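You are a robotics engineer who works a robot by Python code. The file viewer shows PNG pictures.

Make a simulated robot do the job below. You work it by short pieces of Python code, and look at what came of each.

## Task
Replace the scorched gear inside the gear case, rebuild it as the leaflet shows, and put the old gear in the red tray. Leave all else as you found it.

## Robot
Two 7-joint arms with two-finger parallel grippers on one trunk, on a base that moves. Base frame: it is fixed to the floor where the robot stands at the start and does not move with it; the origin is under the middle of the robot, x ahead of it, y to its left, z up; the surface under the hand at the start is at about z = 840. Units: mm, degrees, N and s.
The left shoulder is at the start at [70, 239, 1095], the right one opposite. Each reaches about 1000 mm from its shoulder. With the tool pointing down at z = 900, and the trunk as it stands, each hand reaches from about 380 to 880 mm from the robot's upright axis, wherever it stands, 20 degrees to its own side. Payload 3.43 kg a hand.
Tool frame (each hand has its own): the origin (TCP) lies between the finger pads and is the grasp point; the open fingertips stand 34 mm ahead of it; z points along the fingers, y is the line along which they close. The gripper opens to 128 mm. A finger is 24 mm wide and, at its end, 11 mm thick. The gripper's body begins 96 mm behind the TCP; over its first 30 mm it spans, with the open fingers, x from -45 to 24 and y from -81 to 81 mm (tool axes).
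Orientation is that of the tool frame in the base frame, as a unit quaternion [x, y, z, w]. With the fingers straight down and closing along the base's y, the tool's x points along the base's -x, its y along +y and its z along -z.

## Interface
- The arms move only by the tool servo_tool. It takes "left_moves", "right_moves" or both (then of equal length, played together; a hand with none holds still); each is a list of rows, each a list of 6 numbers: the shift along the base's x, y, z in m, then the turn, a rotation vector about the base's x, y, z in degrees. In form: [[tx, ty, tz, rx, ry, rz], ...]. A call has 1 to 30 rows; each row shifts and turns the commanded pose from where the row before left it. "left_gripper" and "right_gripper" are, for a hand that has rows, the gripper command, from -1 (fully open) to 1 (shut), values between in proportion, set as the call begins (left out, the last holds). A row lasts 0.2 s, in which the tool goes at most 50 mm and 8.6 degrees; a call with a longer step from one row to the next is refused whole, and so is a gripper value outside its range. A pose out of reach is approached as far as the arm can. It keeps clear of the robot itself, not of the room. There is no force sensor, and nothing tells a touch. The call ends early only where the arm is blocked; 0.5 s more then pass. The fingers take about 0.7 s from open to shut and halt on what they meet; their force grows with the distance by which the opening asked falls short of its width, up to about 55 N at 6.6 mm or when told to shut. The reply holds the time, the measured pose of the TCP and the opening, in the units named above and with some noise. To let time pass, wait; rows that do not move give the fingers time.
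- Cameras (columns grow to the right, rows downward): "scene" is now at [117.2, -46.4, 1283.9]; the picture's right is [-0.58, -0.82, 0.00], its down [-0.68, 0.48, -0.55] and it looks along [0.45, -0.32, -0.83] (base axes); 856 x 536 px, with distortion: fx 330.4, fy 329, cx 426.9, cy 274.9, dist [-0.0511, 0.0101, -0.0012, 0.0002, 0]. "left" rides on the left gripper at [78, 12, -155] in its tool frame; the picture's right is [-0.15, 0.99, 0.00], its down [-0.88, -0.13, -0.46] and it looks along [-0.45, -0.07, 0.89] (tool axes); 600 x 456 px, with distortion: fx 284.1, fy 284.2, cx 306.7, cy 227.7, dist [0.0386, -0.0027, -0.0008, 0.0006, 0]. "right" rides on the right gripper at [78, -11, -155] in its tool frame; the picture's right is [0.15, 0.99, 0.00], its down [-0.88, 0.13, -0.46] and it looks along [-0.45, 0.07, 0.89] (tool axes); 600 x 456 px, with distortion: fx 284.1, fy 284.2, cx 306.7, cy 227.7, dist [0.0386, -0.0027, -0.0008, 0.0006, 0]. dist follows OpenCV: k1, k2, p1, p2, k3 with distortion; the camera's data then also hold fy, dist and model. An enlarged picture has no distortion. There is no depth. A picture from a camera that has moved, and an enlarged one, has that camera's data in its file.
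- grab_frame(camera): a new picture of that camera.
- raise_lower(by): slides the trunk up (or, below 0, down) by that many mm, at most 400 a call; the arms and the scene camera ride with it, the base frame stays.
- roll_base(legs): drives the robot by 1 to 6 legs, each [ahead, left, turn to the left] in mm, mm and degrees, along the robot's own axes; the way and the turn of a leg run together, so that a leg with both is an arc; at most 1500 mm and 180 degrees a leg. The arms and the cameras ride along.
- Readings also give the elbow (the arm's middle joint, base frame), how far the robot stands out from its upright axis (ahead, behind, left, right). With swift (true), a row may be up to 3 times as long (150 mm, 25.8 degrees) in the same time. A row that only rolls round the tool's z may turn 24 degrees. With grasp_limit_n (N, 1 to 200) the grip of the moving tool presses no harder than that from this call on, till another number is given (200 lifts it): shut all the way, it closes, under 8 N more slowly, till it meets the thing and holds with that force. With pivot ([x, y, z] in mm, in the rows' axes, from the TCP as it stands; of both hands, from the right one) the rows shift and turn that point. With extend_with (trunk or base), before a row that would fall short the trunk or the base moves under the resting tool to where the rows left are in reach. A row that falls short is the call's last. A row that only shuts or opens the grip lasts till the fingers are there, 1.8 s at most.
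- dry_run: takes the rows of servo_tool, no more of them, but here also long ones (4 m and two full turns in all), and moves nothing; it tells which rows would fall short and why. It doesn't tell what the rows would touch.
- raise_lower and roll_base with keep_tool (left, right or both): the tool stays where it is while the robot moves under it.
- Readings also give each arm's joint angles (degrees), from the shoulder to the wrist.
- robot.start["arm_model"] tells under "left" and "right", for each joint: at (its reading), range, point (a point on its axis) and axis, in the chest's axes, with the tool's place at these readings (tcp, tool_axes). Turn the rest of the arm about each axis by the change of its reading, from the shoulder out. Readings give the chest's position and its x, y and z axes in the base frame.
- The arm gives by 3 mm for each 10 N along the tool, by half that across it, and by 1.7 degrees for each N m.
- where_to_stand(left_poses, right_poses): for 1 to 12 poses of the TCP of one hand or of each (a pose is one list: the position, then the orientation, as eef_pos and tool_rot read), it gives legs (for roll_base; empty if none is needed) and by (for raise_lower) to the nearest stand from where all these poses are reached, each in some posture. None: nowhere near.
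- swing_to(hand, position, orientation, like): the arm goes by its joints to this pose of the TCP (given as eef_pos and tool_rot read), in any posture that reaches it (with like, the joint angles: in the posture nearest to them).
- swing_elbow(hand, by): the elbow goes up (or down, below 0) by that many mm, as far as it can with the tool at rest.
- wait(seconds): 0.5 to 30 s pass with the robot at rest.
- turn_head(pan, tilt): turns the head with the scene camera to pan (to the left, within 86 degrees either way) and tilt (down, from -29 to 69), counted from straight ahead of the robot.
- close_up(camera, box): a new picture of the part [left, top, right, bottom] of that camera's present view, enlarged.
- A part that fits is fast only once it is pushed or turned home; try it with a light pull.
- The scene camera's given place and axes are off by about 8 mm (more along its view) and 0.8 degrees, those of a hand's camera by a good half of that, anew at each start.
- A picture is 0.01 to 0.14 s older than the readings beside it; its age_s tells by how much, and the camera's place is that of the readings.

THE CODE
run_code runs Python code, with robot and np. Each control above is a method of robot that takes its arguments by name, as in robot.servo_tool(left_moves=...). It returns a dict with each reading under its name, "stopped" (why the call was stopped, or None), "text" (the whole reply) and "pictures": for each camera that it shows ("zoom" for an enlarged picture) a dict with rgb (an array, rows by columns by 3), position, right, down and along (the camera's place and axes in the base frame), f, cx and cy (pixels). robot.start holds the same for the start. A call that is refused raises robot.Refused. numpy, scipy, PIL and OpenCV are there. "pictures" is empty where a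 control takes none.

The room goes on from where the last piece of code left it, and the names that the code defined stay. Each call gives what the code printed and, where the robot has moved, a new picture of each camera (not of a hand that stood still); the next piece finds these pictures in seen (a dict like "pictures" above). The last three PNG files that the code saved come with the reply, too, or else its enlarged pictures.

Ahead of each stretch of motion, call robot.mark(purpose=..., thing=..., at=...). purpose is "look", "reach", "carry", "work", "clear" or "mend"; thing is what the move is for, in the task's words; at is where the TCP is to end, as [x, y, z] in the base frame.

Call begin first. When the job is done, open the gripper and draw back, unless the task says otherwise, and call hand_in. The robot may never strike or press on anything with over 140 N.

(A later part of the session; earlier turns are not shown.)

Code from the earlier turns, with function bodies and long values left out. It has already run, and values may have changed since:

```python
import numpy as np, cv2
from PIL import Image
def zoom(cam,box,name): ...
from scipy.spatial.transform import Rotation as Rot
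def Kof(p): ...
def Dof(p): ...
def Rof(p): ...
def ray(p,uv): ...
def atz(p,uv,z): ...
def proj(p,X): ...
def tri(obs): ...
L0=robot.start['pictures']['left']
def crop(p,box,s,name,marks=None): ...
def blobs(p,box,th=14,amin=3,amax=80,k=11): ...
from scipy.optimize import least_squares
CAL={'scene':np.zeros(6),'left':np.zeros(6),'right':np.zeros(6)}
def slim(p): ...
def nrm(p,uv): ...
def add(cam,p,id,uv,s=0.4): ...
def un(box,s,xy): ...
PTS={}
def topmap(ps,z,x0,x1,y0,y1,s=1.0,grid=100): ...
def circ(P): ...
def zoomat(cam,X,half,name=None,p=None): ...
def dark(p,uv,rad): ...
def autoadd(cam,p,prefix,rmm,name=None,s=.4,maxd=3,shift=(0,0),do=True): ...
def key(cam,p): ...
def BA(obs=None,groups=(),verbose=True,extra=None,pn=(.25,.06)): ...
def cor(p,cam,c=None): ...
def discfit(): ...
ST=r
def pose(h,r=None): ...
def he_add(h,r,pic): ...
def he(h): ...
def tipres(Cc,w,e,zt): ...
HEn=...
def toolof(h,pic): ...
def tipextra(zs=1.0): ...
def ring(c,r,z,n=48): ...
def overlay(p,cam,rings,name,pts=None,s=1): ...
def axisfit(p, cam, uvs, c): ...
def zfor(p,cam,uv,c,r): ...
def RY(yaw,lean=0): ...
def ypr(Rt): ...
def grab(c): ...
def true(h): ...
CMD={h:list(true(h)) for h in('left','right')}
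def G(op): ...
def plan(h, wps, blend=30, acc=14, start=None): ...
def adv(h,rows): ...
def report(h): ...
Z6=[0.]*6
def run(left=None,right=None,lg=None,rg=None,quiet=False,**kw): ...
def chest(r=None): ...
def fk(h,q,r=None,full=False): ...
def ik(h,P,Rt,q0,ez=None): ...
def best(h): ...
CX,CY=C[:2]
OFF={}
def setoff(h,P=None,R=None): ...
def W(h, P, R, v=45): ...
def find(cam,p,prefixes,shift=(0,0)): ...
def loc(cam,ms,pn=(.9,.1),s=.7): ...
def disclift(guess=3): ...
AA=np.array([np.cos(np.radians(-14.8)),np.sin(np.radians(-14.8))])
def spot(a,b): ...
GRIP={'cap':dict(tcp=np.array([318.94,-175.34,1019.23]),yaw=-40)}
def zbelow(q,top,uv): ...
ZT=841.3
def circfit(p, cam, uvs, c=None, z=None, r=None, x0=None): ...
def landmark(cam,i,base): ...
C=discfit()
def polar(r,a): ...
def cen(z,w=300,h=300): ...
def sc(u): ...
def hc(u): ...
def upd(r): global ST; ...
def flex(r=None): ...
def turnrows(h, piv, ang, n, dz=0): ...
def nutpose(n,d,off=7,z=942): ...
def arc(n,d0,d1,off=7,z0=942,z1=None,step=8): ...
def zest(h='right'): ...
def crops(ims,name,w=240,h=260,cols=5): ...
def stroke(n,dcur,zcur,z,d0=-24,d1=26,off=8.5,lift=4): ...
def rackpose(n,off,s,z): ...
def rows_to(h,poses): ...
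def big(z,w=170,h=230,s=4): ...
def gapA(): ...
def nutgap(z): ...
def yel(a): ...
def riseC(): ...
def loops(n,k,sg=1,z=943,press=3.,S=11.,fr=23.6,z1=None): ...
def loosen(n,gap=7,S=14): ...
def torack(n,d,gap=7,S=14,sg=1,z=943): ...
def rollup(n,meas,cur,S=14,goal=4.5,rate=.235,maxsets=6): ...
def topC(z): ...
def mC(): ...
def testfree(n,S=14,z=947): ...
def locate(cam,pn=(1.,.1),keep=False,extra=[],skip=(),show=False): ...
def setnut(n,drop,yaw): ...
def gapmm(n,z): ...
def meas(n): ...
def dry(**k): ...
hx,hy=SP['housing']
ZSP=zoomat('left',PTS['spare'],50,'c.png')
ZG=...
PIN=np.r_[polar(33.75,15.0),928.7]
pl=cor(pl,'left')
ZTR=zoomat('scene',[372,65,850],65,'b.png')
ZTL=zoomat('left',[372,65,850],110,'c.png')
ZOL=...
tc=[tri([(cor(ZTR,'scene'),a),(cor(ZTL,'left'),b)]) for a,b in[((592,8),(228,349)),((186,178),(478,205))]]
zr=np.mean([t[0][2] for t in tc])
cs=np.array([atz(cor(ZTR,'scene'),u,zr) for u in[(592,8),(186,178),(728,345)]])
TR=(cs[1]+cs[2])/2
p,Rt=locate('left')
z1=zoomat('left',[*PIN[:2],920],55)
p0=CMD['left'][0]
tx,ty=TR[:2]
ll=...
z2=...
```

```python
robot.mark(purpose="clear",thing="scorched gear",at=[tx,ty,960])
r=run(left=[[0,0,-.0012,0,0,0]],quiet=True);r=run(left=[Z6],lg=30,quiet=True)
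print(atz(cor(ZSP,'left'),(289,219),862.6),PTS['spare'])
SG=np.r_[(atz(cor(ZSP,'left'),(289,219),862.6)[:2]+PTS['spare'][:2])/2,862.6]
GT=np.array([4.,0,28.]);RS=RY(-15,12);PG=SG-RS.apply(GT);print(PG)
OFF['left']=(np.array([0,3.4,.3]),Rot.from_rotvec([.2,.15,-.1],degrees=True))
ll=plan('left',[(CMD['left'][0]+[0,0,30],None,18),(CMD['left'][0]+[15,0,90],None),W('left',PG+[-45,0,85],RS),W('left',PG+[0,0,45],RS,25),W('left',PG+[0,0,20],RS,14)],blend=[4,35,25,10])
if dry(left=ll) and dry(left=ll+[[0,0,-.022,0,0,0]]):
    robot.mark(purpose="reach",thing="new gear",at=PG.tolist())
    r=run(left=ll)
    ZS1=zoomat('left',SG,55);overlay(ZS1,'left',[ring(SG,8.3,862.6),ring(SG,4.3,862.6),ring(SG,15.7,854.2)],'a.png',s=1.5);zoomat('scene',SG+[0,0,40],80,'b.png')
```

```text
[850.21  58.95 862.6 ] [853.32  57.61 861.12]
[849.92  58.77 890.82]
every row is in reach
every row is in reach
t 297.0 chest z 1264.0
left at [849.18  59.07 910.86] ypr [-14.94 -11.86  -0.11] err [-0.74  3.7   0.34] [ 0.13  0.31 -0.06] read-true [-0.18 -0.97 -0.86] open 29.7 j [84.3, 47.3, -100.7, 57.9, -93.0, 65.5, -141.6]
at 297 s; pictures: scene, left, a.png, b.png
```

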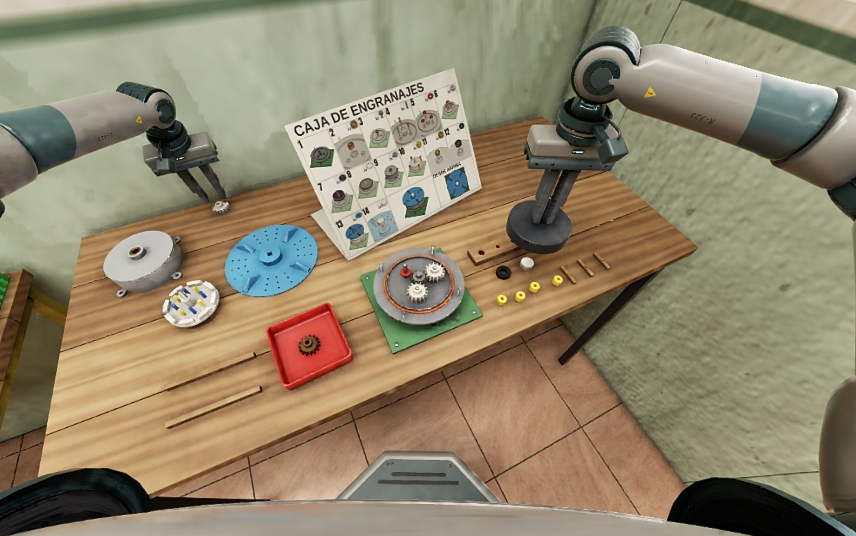

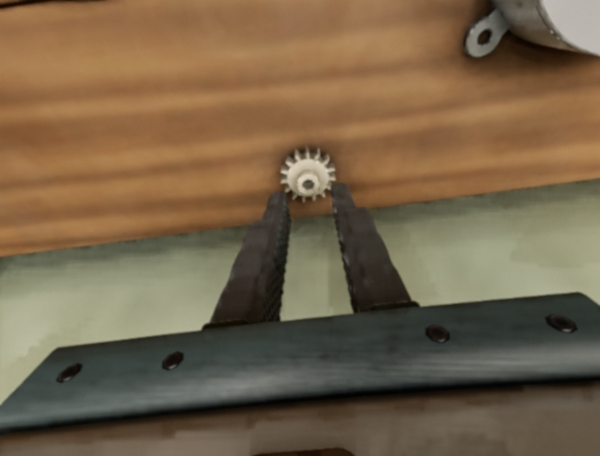

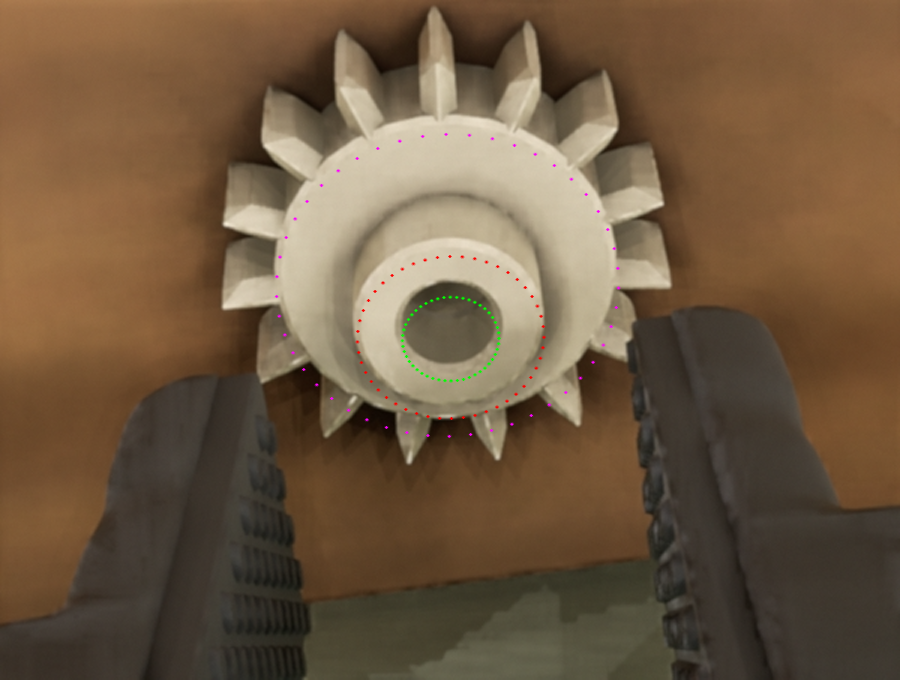

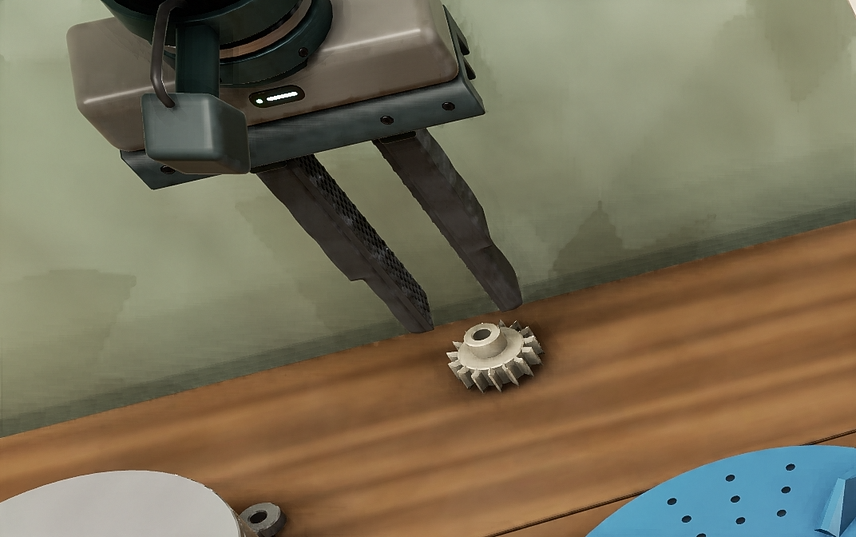

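```python
locate('scene');zs=zoomat('scene',SG+[0,0,8],25)
p,Rt=true('left');op=ST['left_opening']
tp=[p+Rt.apply([sx*11.6,sy*(op/2+.9),33.8]) for sy in(1,-1) for sx in(1,-1)]
overlay(zs,'scene',[ring(SG,8.3,862.6)],'a.png',tp,s=1.5)
def s15(u): return ((u[0]+.5)/1.5-.5,(u[1]+.5)/1.5-.5)
tips=[s15(u) for u in[(223,229),(222,309),(262,383),(326,437),(409,464),(498,460),(578,426),(670,287),(663,203),(616,128),(263,135)]]
print('spare tips');[circfit(ZS1,'left',tips,z=z) for z in(852,854)]
print('old tips');circfit(ZOL,'left',[s15(u) for u in[(235,268),(584,486),(505,522),(415,523),(333,494),(617,174),(538,120),(444,104),(350,127),(276,184)]],z=916)
print('hub');circfit(ZS1,'left',[s15(u) for u in[(355,320),(543,318),(449,238),(447,402),(381,264),(516,262)]],z=862.6)
```

```text
loc scene 5 [ 0.07  0.17 -0.06 -0.03  0.02 -0.  ] med res 0.22
spare tips
c [851.25  58.36] z 852.00 r 21.05 res 0.47
c [850.2   58.74] z 854.00 r 20.83 res 0.47
old tips
c [ 351.9  -166.95] z 916.00 r 20.92 res 0.15
hub
c [850.12  58.84] z 862.60 r 8.31 res 0.03
at 297 s; pictures: a.png
```

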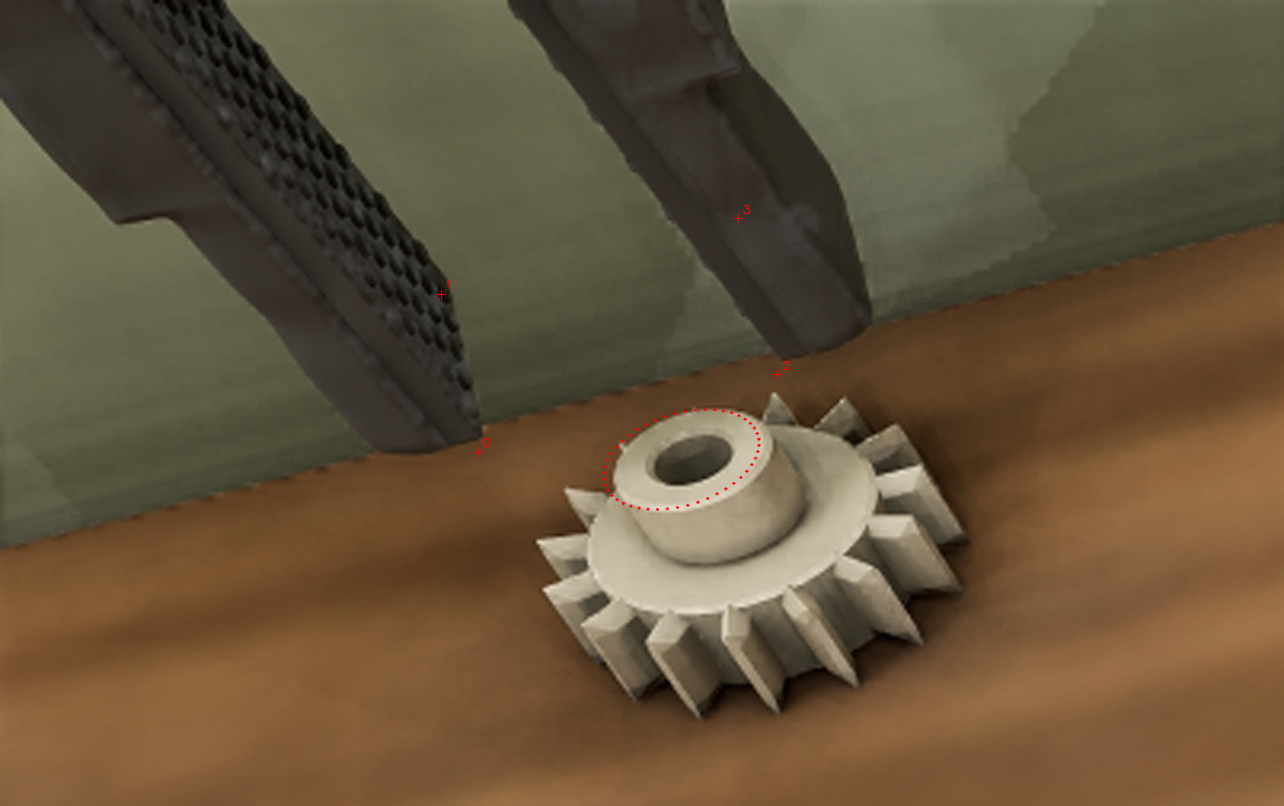

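```python
SG=np.array([850.12,58.84,862.6]);p,Rt=true('left');setoff('left',p,Rt)
PG=SG-RS.apply(GT)
robot.mark(purpose="reach",thing="new gear",at=PG.tolist())
r=run(left=plan('left',[W('left',PG,RS,8)]),lg=25)
z1=zoomat('left',SG,55)
r=run(left=[Z6],lg=0)
z2=zoomat('left',SG,55);zs=zoomat('scene',SG+[0,0,8],25,'b.png')
Image.fromarray(np.hstack([z1['rgb'],z2['rgb']])).save('a.png')
```

```text
off left [-0.74  3.7   0.34] [ 0.13  0.31 -0.06]
t 298.1 chest z 1264.0
left at [848.25  58.12 891.59] ypr [-14.87 -12.17  -0.34] err [-0.76  2.48  1.11] [-0.23  0.24  0.  ] read-true [ 0.15  0.48 -1.79] open 24.6 j [82.5, 46.9, -100.6, 57.1, -93.2, 63.6, -141.7]
t 298.7 chest z 1264.0
left at [849.93  60.83 890.87] ypr [-14.81 -12.06  -0.24] err [0.91 5.2  0.39] [-0.11  0.31  0.08] read-true [-1.23 -2.33 -1.27] open 15.7 j [82.4, 46.9, -100.6, 56.8, -93.1, 63.5, -141.9]
at 299 s; pictures: scene, left, b.png, a.png
```

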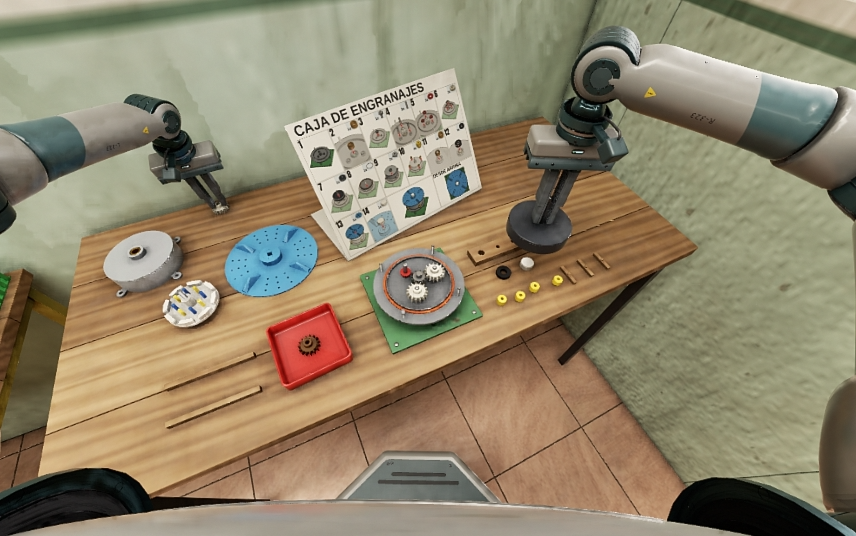

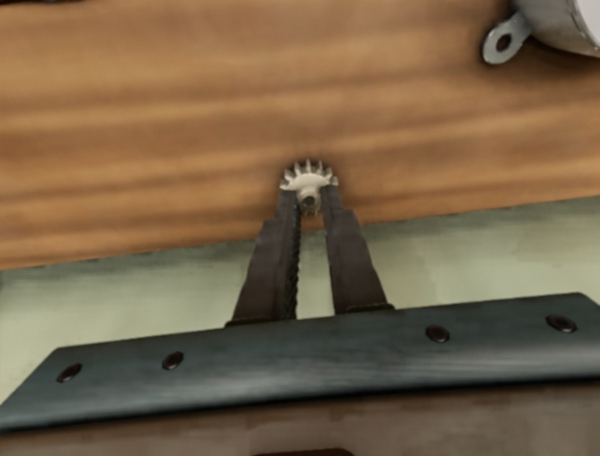

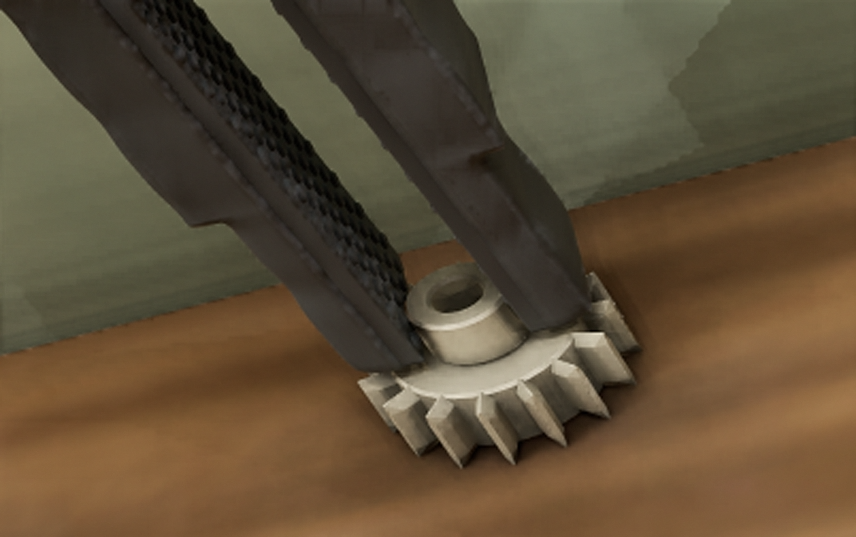

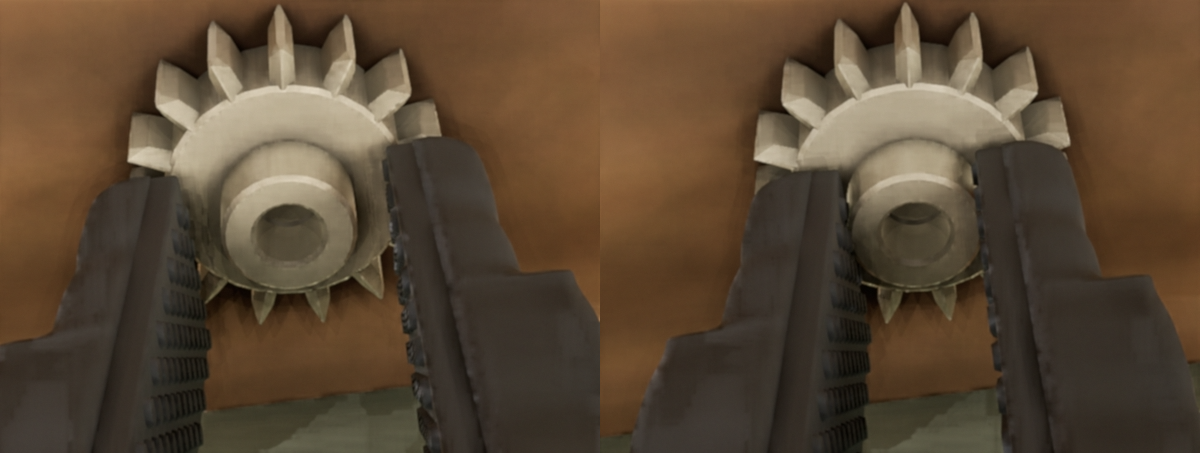

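```python
ZNG=z2;RNG=RS
def up(z,s,name,box=None):
    a=z['rgb'] if box is None else z['rgb'][box[1]:box[3],box[0]:box[2]]
    Image.fromarray(cv2.resize(a,None,fx=s,fy=s,interpolation=cv2.INTER_CUBIC)).save(name)
up(ZNG,3,'a.png',(130,0,490,340))
```

```text
at 299 s; pictures: a.png
```

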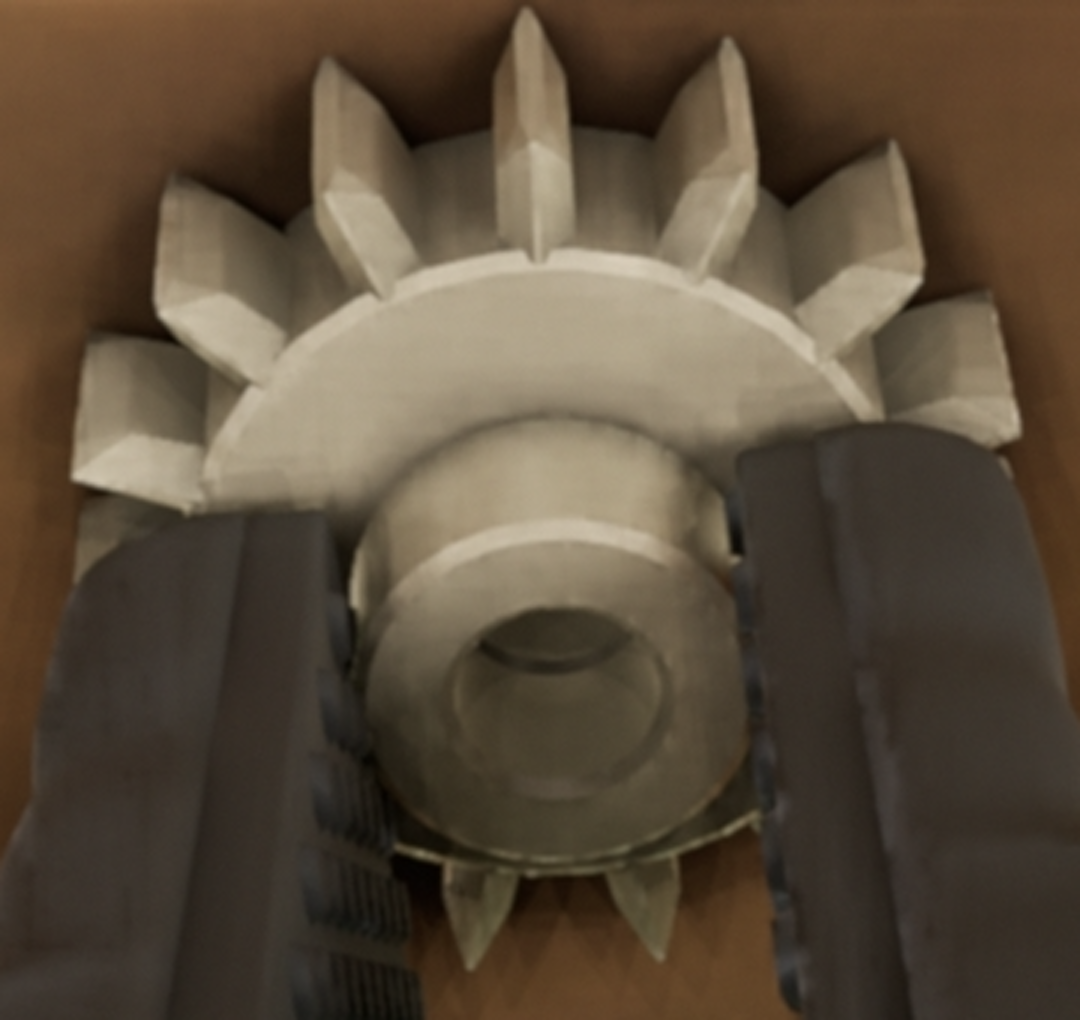

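```python
def intool(h,z):
    # the picture's camera expressed in the tool frame
    t,Rc=HEn[h];q=dict(z);M=Rc.as_matrix();q['position']=t;q['right'],q['down'],q['along']=M.T;return cor(q,h,CAL[h])
qt=intool('left',ZNG);U=lambda u:un((130,0),3,u)
top={-3:(72,477),-2:(157,308),-1:(324,195),0:(532,142),1:(748,172),2:(923,272),3:(1020,436),-7:(471,969),7:(661,961)}
bot={-3:(90,337),-2:(174,175),-1:(328,56),0:(526,6),1:(729,37),2:(893,140),3:(990,292)}
def f(x):
    Rg=RS.inv()*Rot.from_rotvec([x[5],x[6],0],degrees=True);o=[]
    for d,zz in((top,-9.3),(bot,x[4])):
        for k,u in d.items():
            a=np.radians(x[3]-24*k);o+=list(proj(qt,x[:3]+Rg.apply([20.92*np.cos(a),20.92*np.sin(a),zz]))[0]-U(u))
    o+=list(proj(qt,x[:3])[0]-U((558,700)));return np.r_[o,x[5]/.3,x[6]/.3,(x[2]-28)/.7]
s=least_squares(f,[4,0,28,160,-20,0,0]);print(s.x,np.abs(s.fun).max().round(2))
GT2=s.x[:3];ph=s.x[3];dyaw=(14.4-ph+12)%24-12;print('turn needed',dyaw)
RI_=RY(-15+dyaw,12);PI_=np.array([*PIN[:2],925.2])-RI_.apply(GT2);print(PI_)
OFF['left']=(np.array([0,3.2,.2]),Rot.from_rotvec([.15,.2,-.1],degrees=True))
p0=CMD['left'][0]
ll=plan('left',[(p0+[0,0,15],None,10),(p0+[-40,0,110],None),W('left',[520,10,1030],RI_),W('left',PI_+[15,25,75],RI_),W('left',PI_+[0,0,62],RI_,22),W('left',PI_+[0,0,36],RI_,12)],blend=[4,45,70,14,8])
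print(len(ll))
if dry(left=ll):
    robot.mark(purpose="carry",thing="new gear",at=PI_.tolist())
    r=run(left=ll)
    p,Rt=locate('left');ZNG2=zoomat('left',p+Rt.apply(GT2),55)
    def gearpts(P,Rg,ph): return [P+Rg.apply([20.92*np.cos(a),20.92*np.sin(a),-9.3]) for a in np.radians(ph+24*np.arange(15))]
    overlay(ZNG2,'left',[ring(PIN,4,925,24)],'a.png',gearpts(p+Rt.apply(GT2),Rt*RS.inv(),ph),s=1.5)
    print('gear hub top at',p+Rt.apply(GT2),'pin',PIN)
    locate('scene');zs=zoomat('scene',[*PIN[:2],935],35);overlay(zs,'scene',[ring(PIN,2.2,928.7,16)],'b.png',gearpts(p+Rt.apply(GT2),Rt*RS.inv(),ph),s=1.3)
```

```text
[  3.4   -0.02  28.68 158.96 -21.29   0.25  -0.16] 1.87
turn needed -0.5560413763364238
[ 349.3  -166.33  953.96]
21
every row is in reach
t 304.1 chest z 1267.2
left at [ 348.17 -165.82  990.12] ypr [-15.34 -12.17   0.09] err [-1.13  3.71  0.36] [0.19 0.01 0.14] read-true [ 1.03  0.42 -0.32] open 15.7 j [92.6, 18.6, -100.5, 116.7, -102.7, 87.1, -55.6]
loc left 4 [ 0.38  0.28 -0.01 -0.01  0.03 -0.06] med res 0.14
  tool [ 348.57 -165.5   990.35] [-15.27 -12.19   0.07] off [-0.72  4.03  0.59] [0.16 0.   0.2 ] ['boltD', 'hole0', 'hole1', 'hole2']
gear hub top at [ 351.21 -166.2   961.6 ] pin [ 351.83 -167.05  928.7 ]
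loc scene 5 [ 0.09  0.17 -0.06 -0.03  0.02 -0.  ] med res 0.16
at 304 s; pictures: scene, left, a.png, b.png
```

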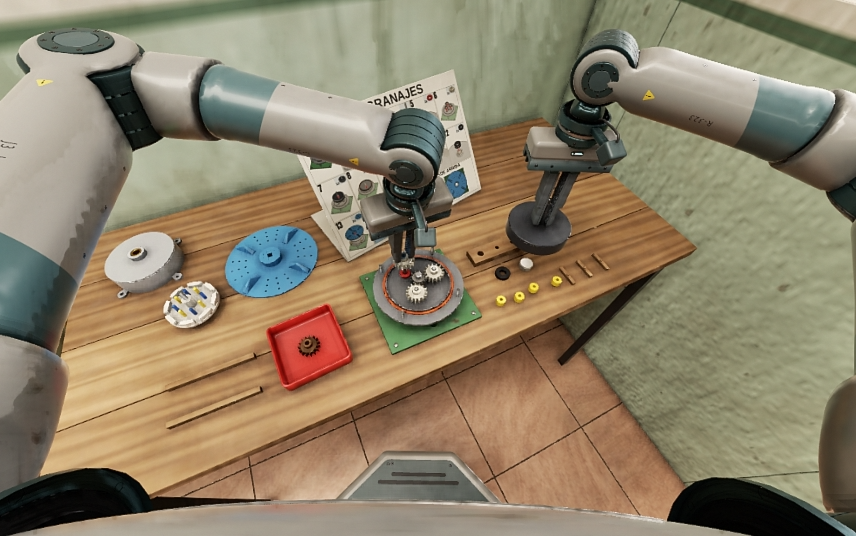

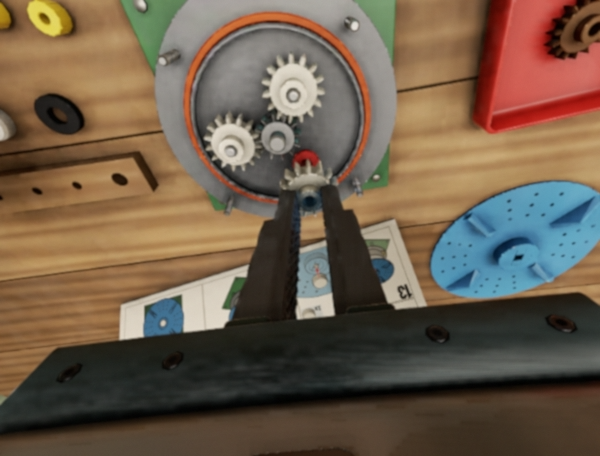

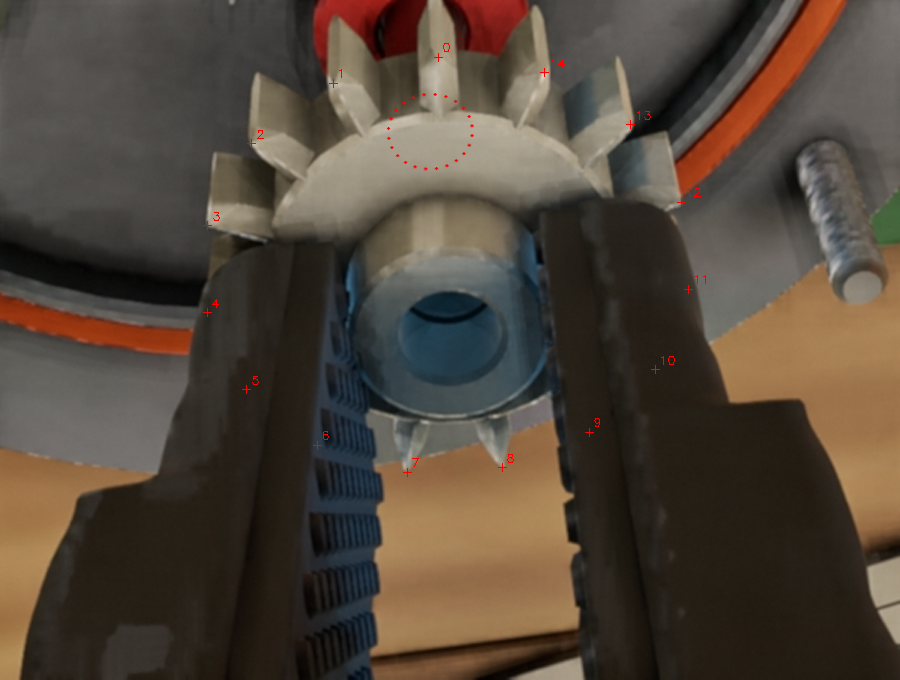

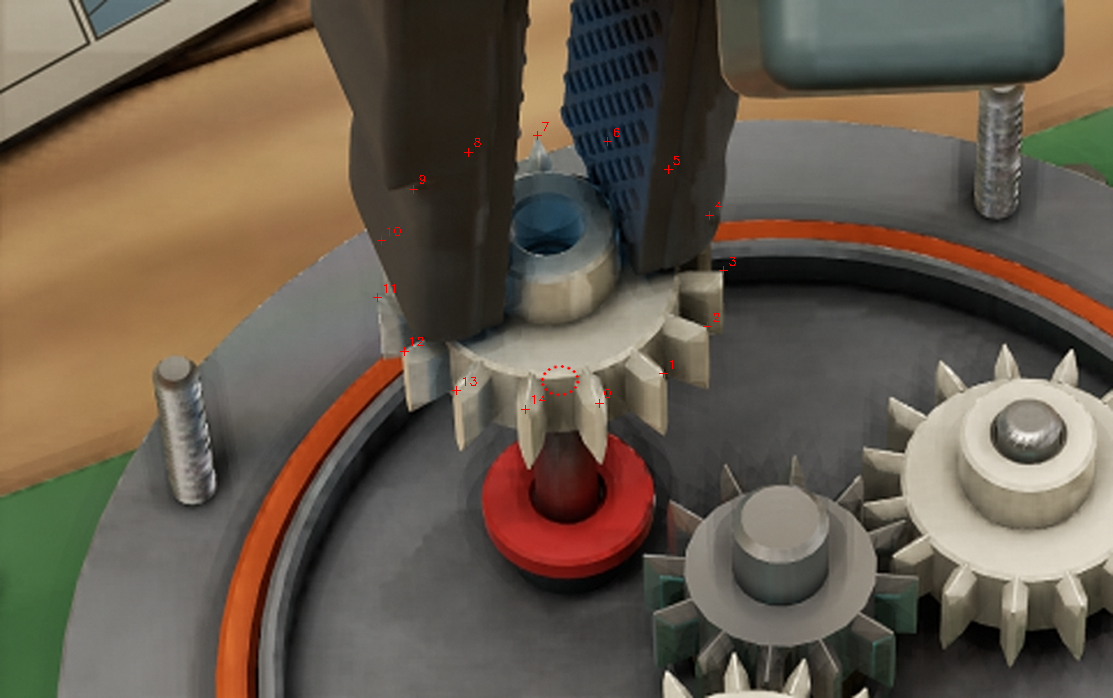

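```python
PIN=np.array([351.72,-167.04,928.7]);PI_=np.array([*PIN[:2],925.2])-RI_.apply(GT2)
setoff('left');OFF['left']=(OFF['left'][0],Rot.from_rotvec([.15,.05,.1],degrees=True))
robot.mark(purpose="work",thing="new gear",at=PI_.tolist())
r=run(left=plan('left',[W('left',PI_+[0,0,28],RI_,6),W('left',PI_+[0,0,15],RI_,3)],blend=1))
p,Rt=locate('left');print('hub top',p+Rt.apply(GT2))
z2=zoomat('left',p+Rt.apply(GT2)-[0,0,8],55);overlay(z2,'left',[],'a.png',gearpts(p+Rt.apply(GT2),Rt*RS.inv(),ph),s=1.5)
zs=zoomat('scene',[*PIN[:2],920],35,'b.png');zr_=zoomat('right',[*PIN[:2],920],50,'c.png')
```

```text
off left [-0.72  4.03  0.59] [0.16 0.   0.2 ]
t 305.6 chest z 1267.2
left at [ 350.95 -165.72  968.49] ypr [-15.76 -12.     0.06] err [1.04 4.62 0.12] [ 0.21  0.03 -0.09] read-true [-1.65 -1.78 -0.39] open 15.7 j [90.6, 18.5, -101.7, 115.9, -104.9, 85.9, -56.2]
loc left 2 [-1.32  0.16 -0.9  -0.   -0.09 -0.02] med res 0.26
  tool [ 349.9  -167.02  969.24] [-15.78 -11.99  -0.02] off [-0.01  3.33  0.87] [ 0.14  0.06 -0.13] ['hole0', 'hole1']
hub top [ 352.42 -167.76  940.48]
at 306 s; pictures: scene, left, a.png, b.png, c.png
```

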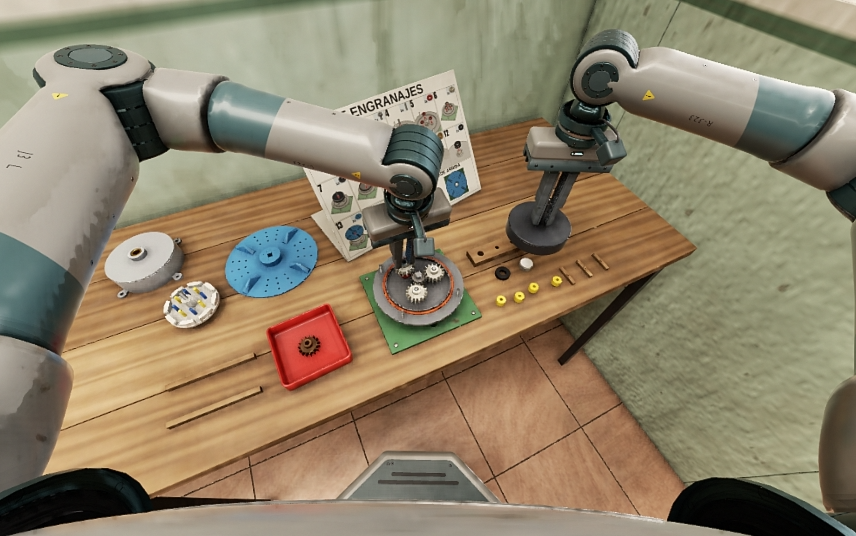

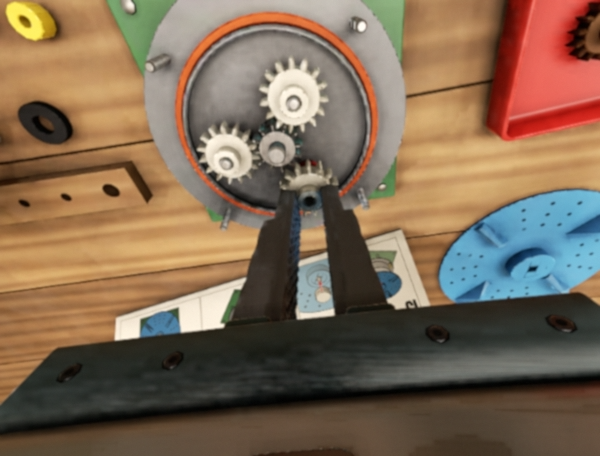

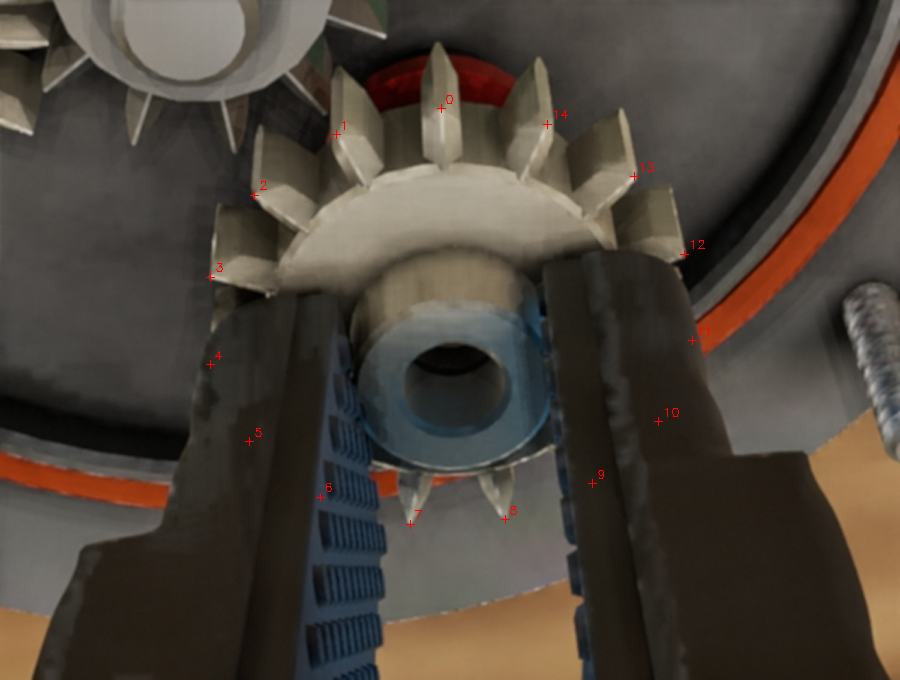

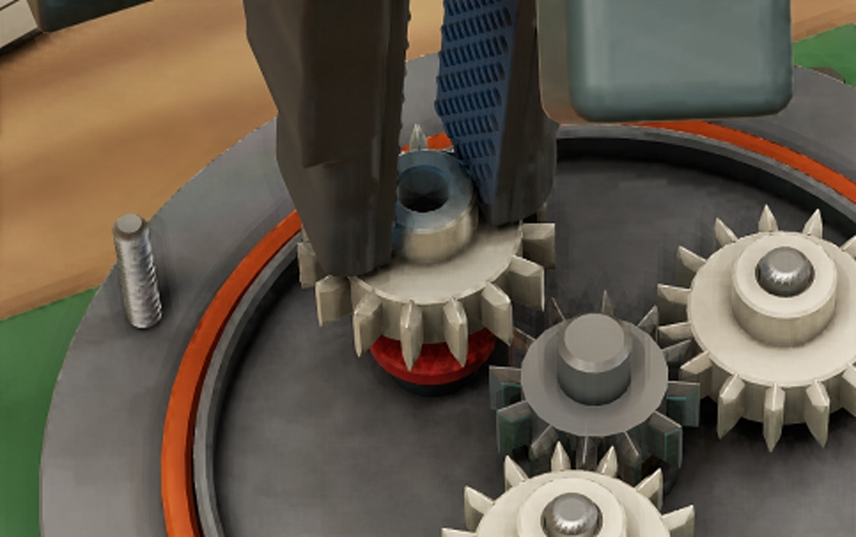

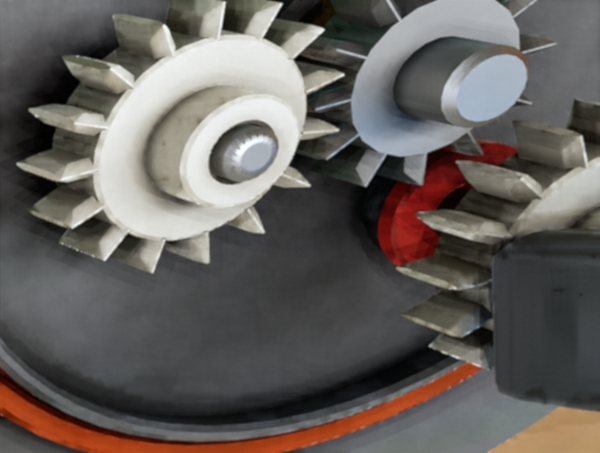

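```python
robot.mark(purpose="work",thing="new gear",at=PI_.tolist())
r=run(left=plan('left',[(CMD['left'][0]+[-.3,.3,-16.8],None,3)]))
p,Rt=locate('left');print('hub top',p+Rt.apply(GT2))
z2=zoomat('left',p+Rt.apply(GT2)-[0,0,8],55);overlay(z2,'left',[],'a.png',gearpts(p+Rt.apply(GT2),Rt*RS.inv(),ph),s=1.5)
zs=zoomat('scene',[*PIN[:2],920],35,'b.png');zr_=zoomat('right',[*PIN[:2],920],50,'c.png')
```

```text
t 307.1 chest z 1267.4
left at [ 349.   -165.48  954.6 ] ypr [-15.61 -12.13  -0.26] err [-0.61  4.56  3.03] [-0.13 -0.   -0.01] read-true [ 0.8   0.38 -1.  ] open 15.7 j [89.3, 18.4, -102.6, 115.8, -106.9, 85.3, -55.7]
loc left 3 [-0.35  0.35 -0.15 -0.02 -0.02 -0.02] med res 0.08
  tool [ 349.03 -165.95  954.96] [-15.6  -12.14  -0.29] off [-0.58  4.1   3.38] [-0.16 -0.01 -0.  ] ['hole0', 'hole1', 'hole2']
hub top [ 351.59 -166.83  926.2 ]
at 307 s; pictures: scene, left, a.png, b.png, c.png
```

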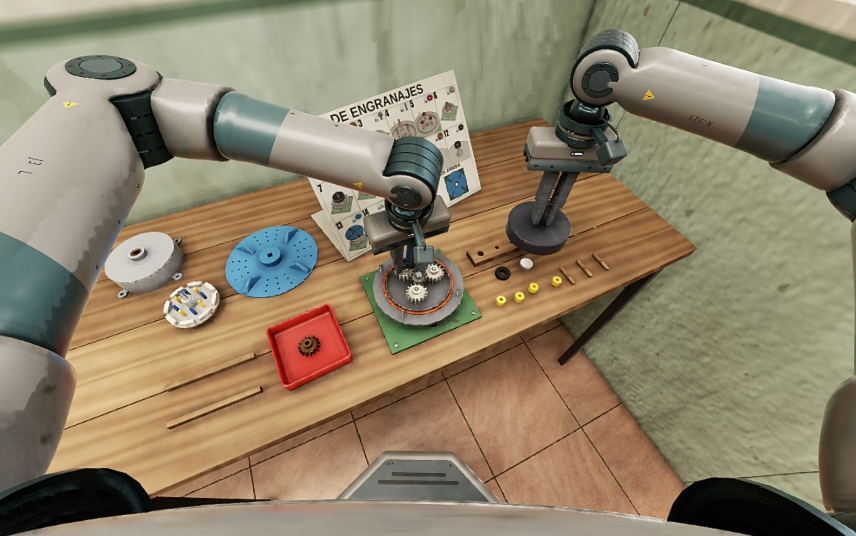

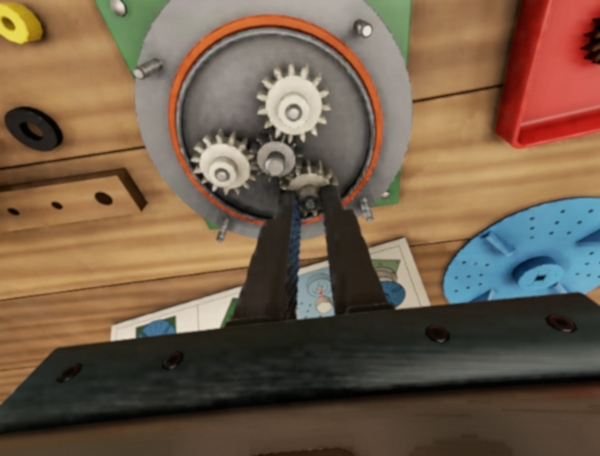

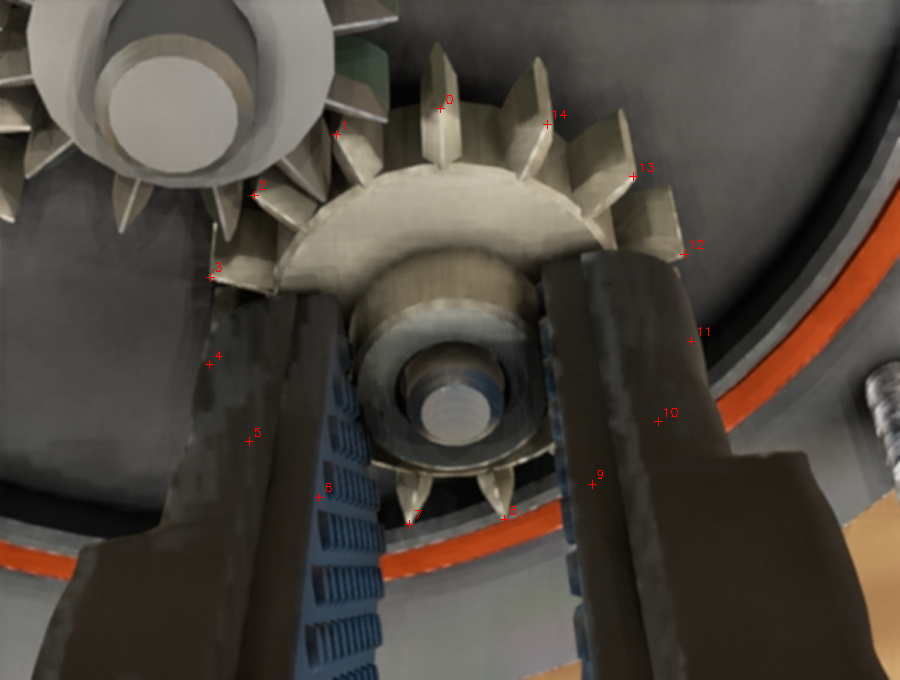

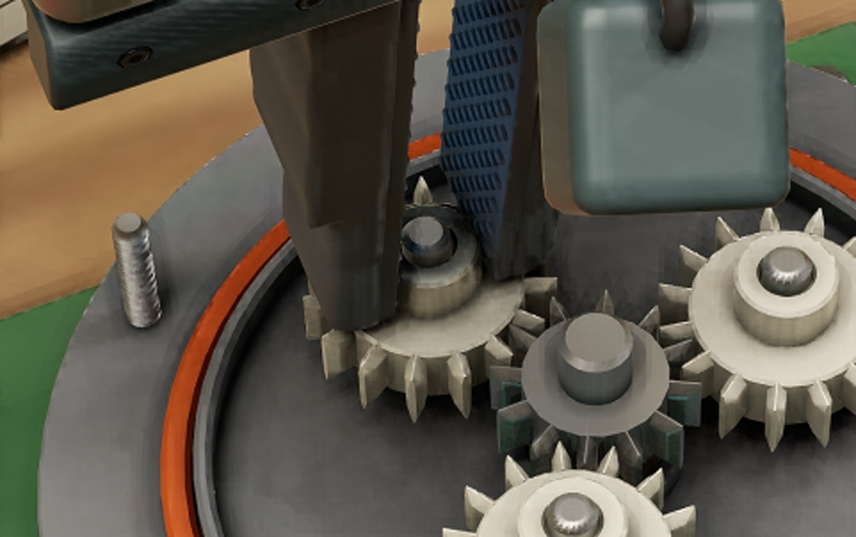

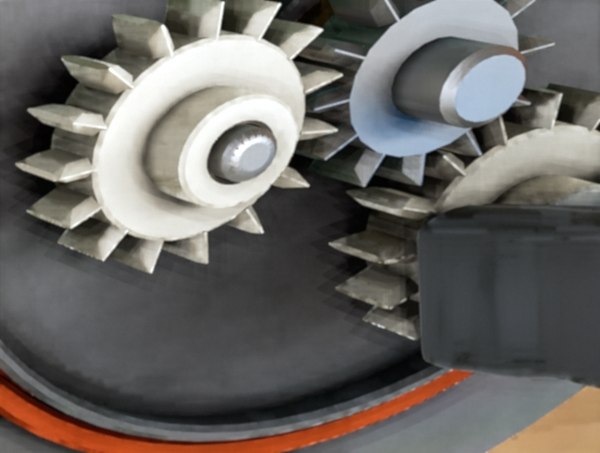

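```python
robot.mark(purpose="clear",thing="new gear",at=[hx,hy,985])
r=run(left=[[0,0,.002,0,0,0]],quiet=True);r=run(left=[Z6],lg=28,quiet=True)
p0=CMD['left'][0]
ll=plan('left',[(p0+[0,0,22],None,12),(p0+[0,0,60],None),W('left',[500,60,1040],RY(-15))],blend=[3,25])
if dry(left=ll):
    r=run(left=ll)
    locate('scene');ZG2=zoomat('scene',[CX,CY,912],50,'a.png')
    a=topmap([cor(ZG,'scene'),cor(ZG2,'scene')],917,CX-50,CX+60,CY-58,CY+50,6,0)
    Image.fromarray(np.hstack(a)).save('b.png');Image.fromarray(np.dstack([a[0][...,0],a[1][...,1],a[1][...,2]])).save('c.png')
```

```text
every row is in reach
t 311.5 chest z 1263.8
left at [ 499.16   59.01 1039.56] ypr [-15.25  -0.11  -0.06] err [-1.57  3.04  0.15] [ 0.06 -0.04 -0.15] read-true [-0.16  0.89 -0.46] open 28.1 j [98.0, 59.5, -98.0, 124.7, -87.6, 86.7, -89.9]
loc scene 5 [ 0.06  0.18 -0.08 -0.04  0.02 -0.  ] med res 0.22
at 312 s; pictures: scene, left, a.png, b.png, c.png
```

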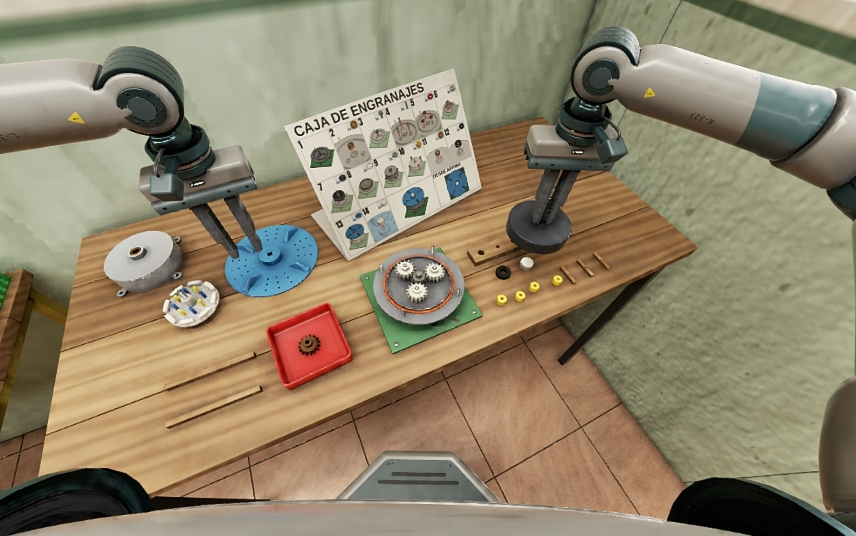

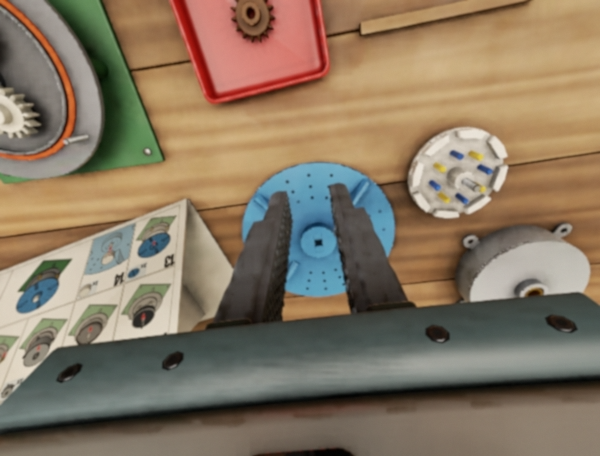

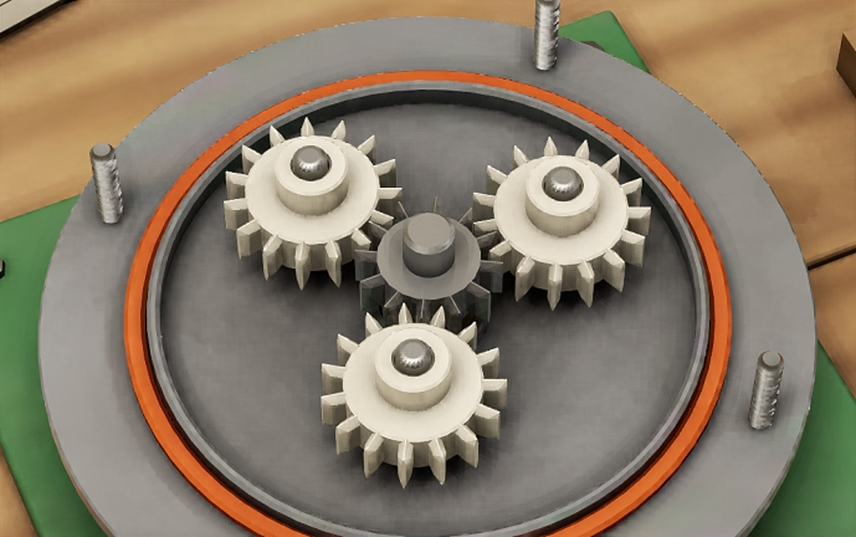

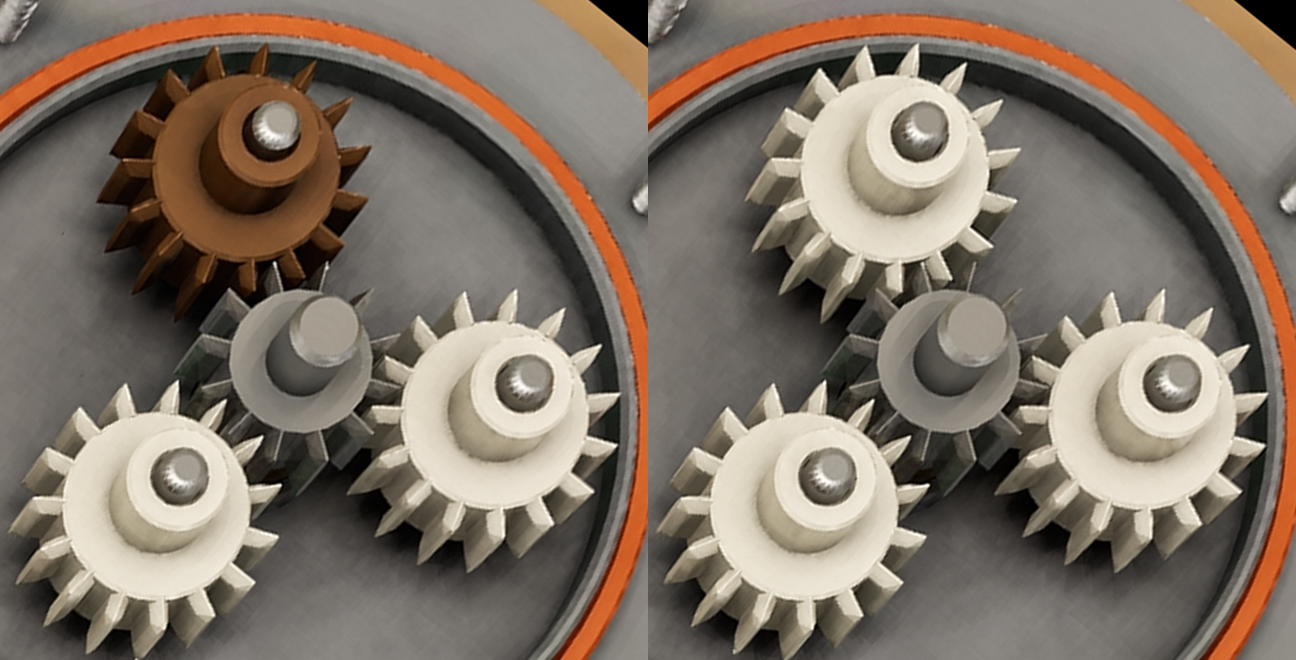

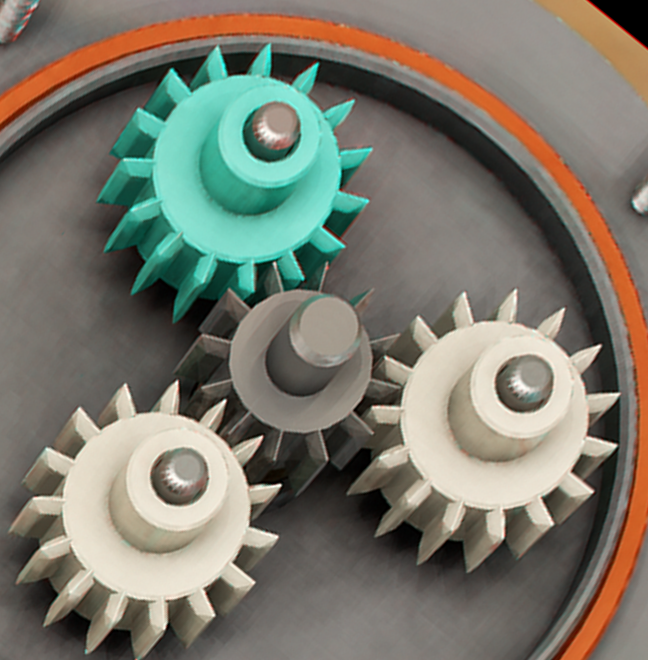

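```python
g=GRIP['ring'];tipW=atz(cor(g['img2'],'right'),(297,354),993.9);print('tip at grip',tipW)
RT=g['tcp']+np.r_[(C[:2]-tipW[:2]),0];RR_=RY(-39.9);print(RT)
OFF['right']=(np.array([2.1,1.5,.3]),Rot.from_rotvec([-.2,.12,.1],degrees=True))
rr=plan('right',[W('right',RT+[-6,-14,66],RR_,40),W('right',RT+[0,0,52],RR_,16),W('right',RT+[0,0,30],RR_,10)],blend=[10,5])
if dry(right=rr):
    robot.mark(purpose="carry",thing="ring gear",at=RT.tolist())
    r=run(right=rr)
    p,Rt=locate('right');z2=zoomat('right',[CX,CY,995],55);Image.fromarray(np.hstack([g['img2']['rgb'],z2['rgb']])).save('b.png')
    locate('scene');z3=zoomat('scene',[CX,CY,935],75);dz=p[2]-RT[2];print(dz)
    overlay(z3,'scene',[ring(C,59.5,933.3+dz,72),ring(C,59.5,906+dz,72),ring(C,2.4,993.9+dz,12)],'a.png',s=1.4)
```

```text
tip at grip [ 319.14 -175.8   993.9 ]
[ 319.25 -175.29  972.08]
every row is in reach
t 314.7 chest z 1272.2
right at [ 319.96 -174.94 1001.77] ypr [-39.76  -0.02   0.19] err [ 2.81  1.86 -0.01] [-0.07 -0.02  0.24] read-true [ 0.14 -0.16 -0.67] open 13.1 j [84.1, 17.0, -88.1, 110.4, -95.5, 91.9, -87.3]
loc right 7 [ 0.41 -0.05 -0.36 -0.03 -0.04  0.04] med res 0.16
  tool [ 320.   -174.63 1002.11] [-39.82  -0.06   0.17] off [2.85 2.16 0.33] [-0.1  -0.04  0.18] ['boltA', 'boltB', 'boltD', 'hole0', 'hole1', 'hole2', 'hole3']
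loc scene 7 [ 0.07  0.17 -0.1  -0.03  0.02 -0.  ] med res 0.23
30.028978426471554
at 315 s; pictures: scene, right, b.png, a.png
```

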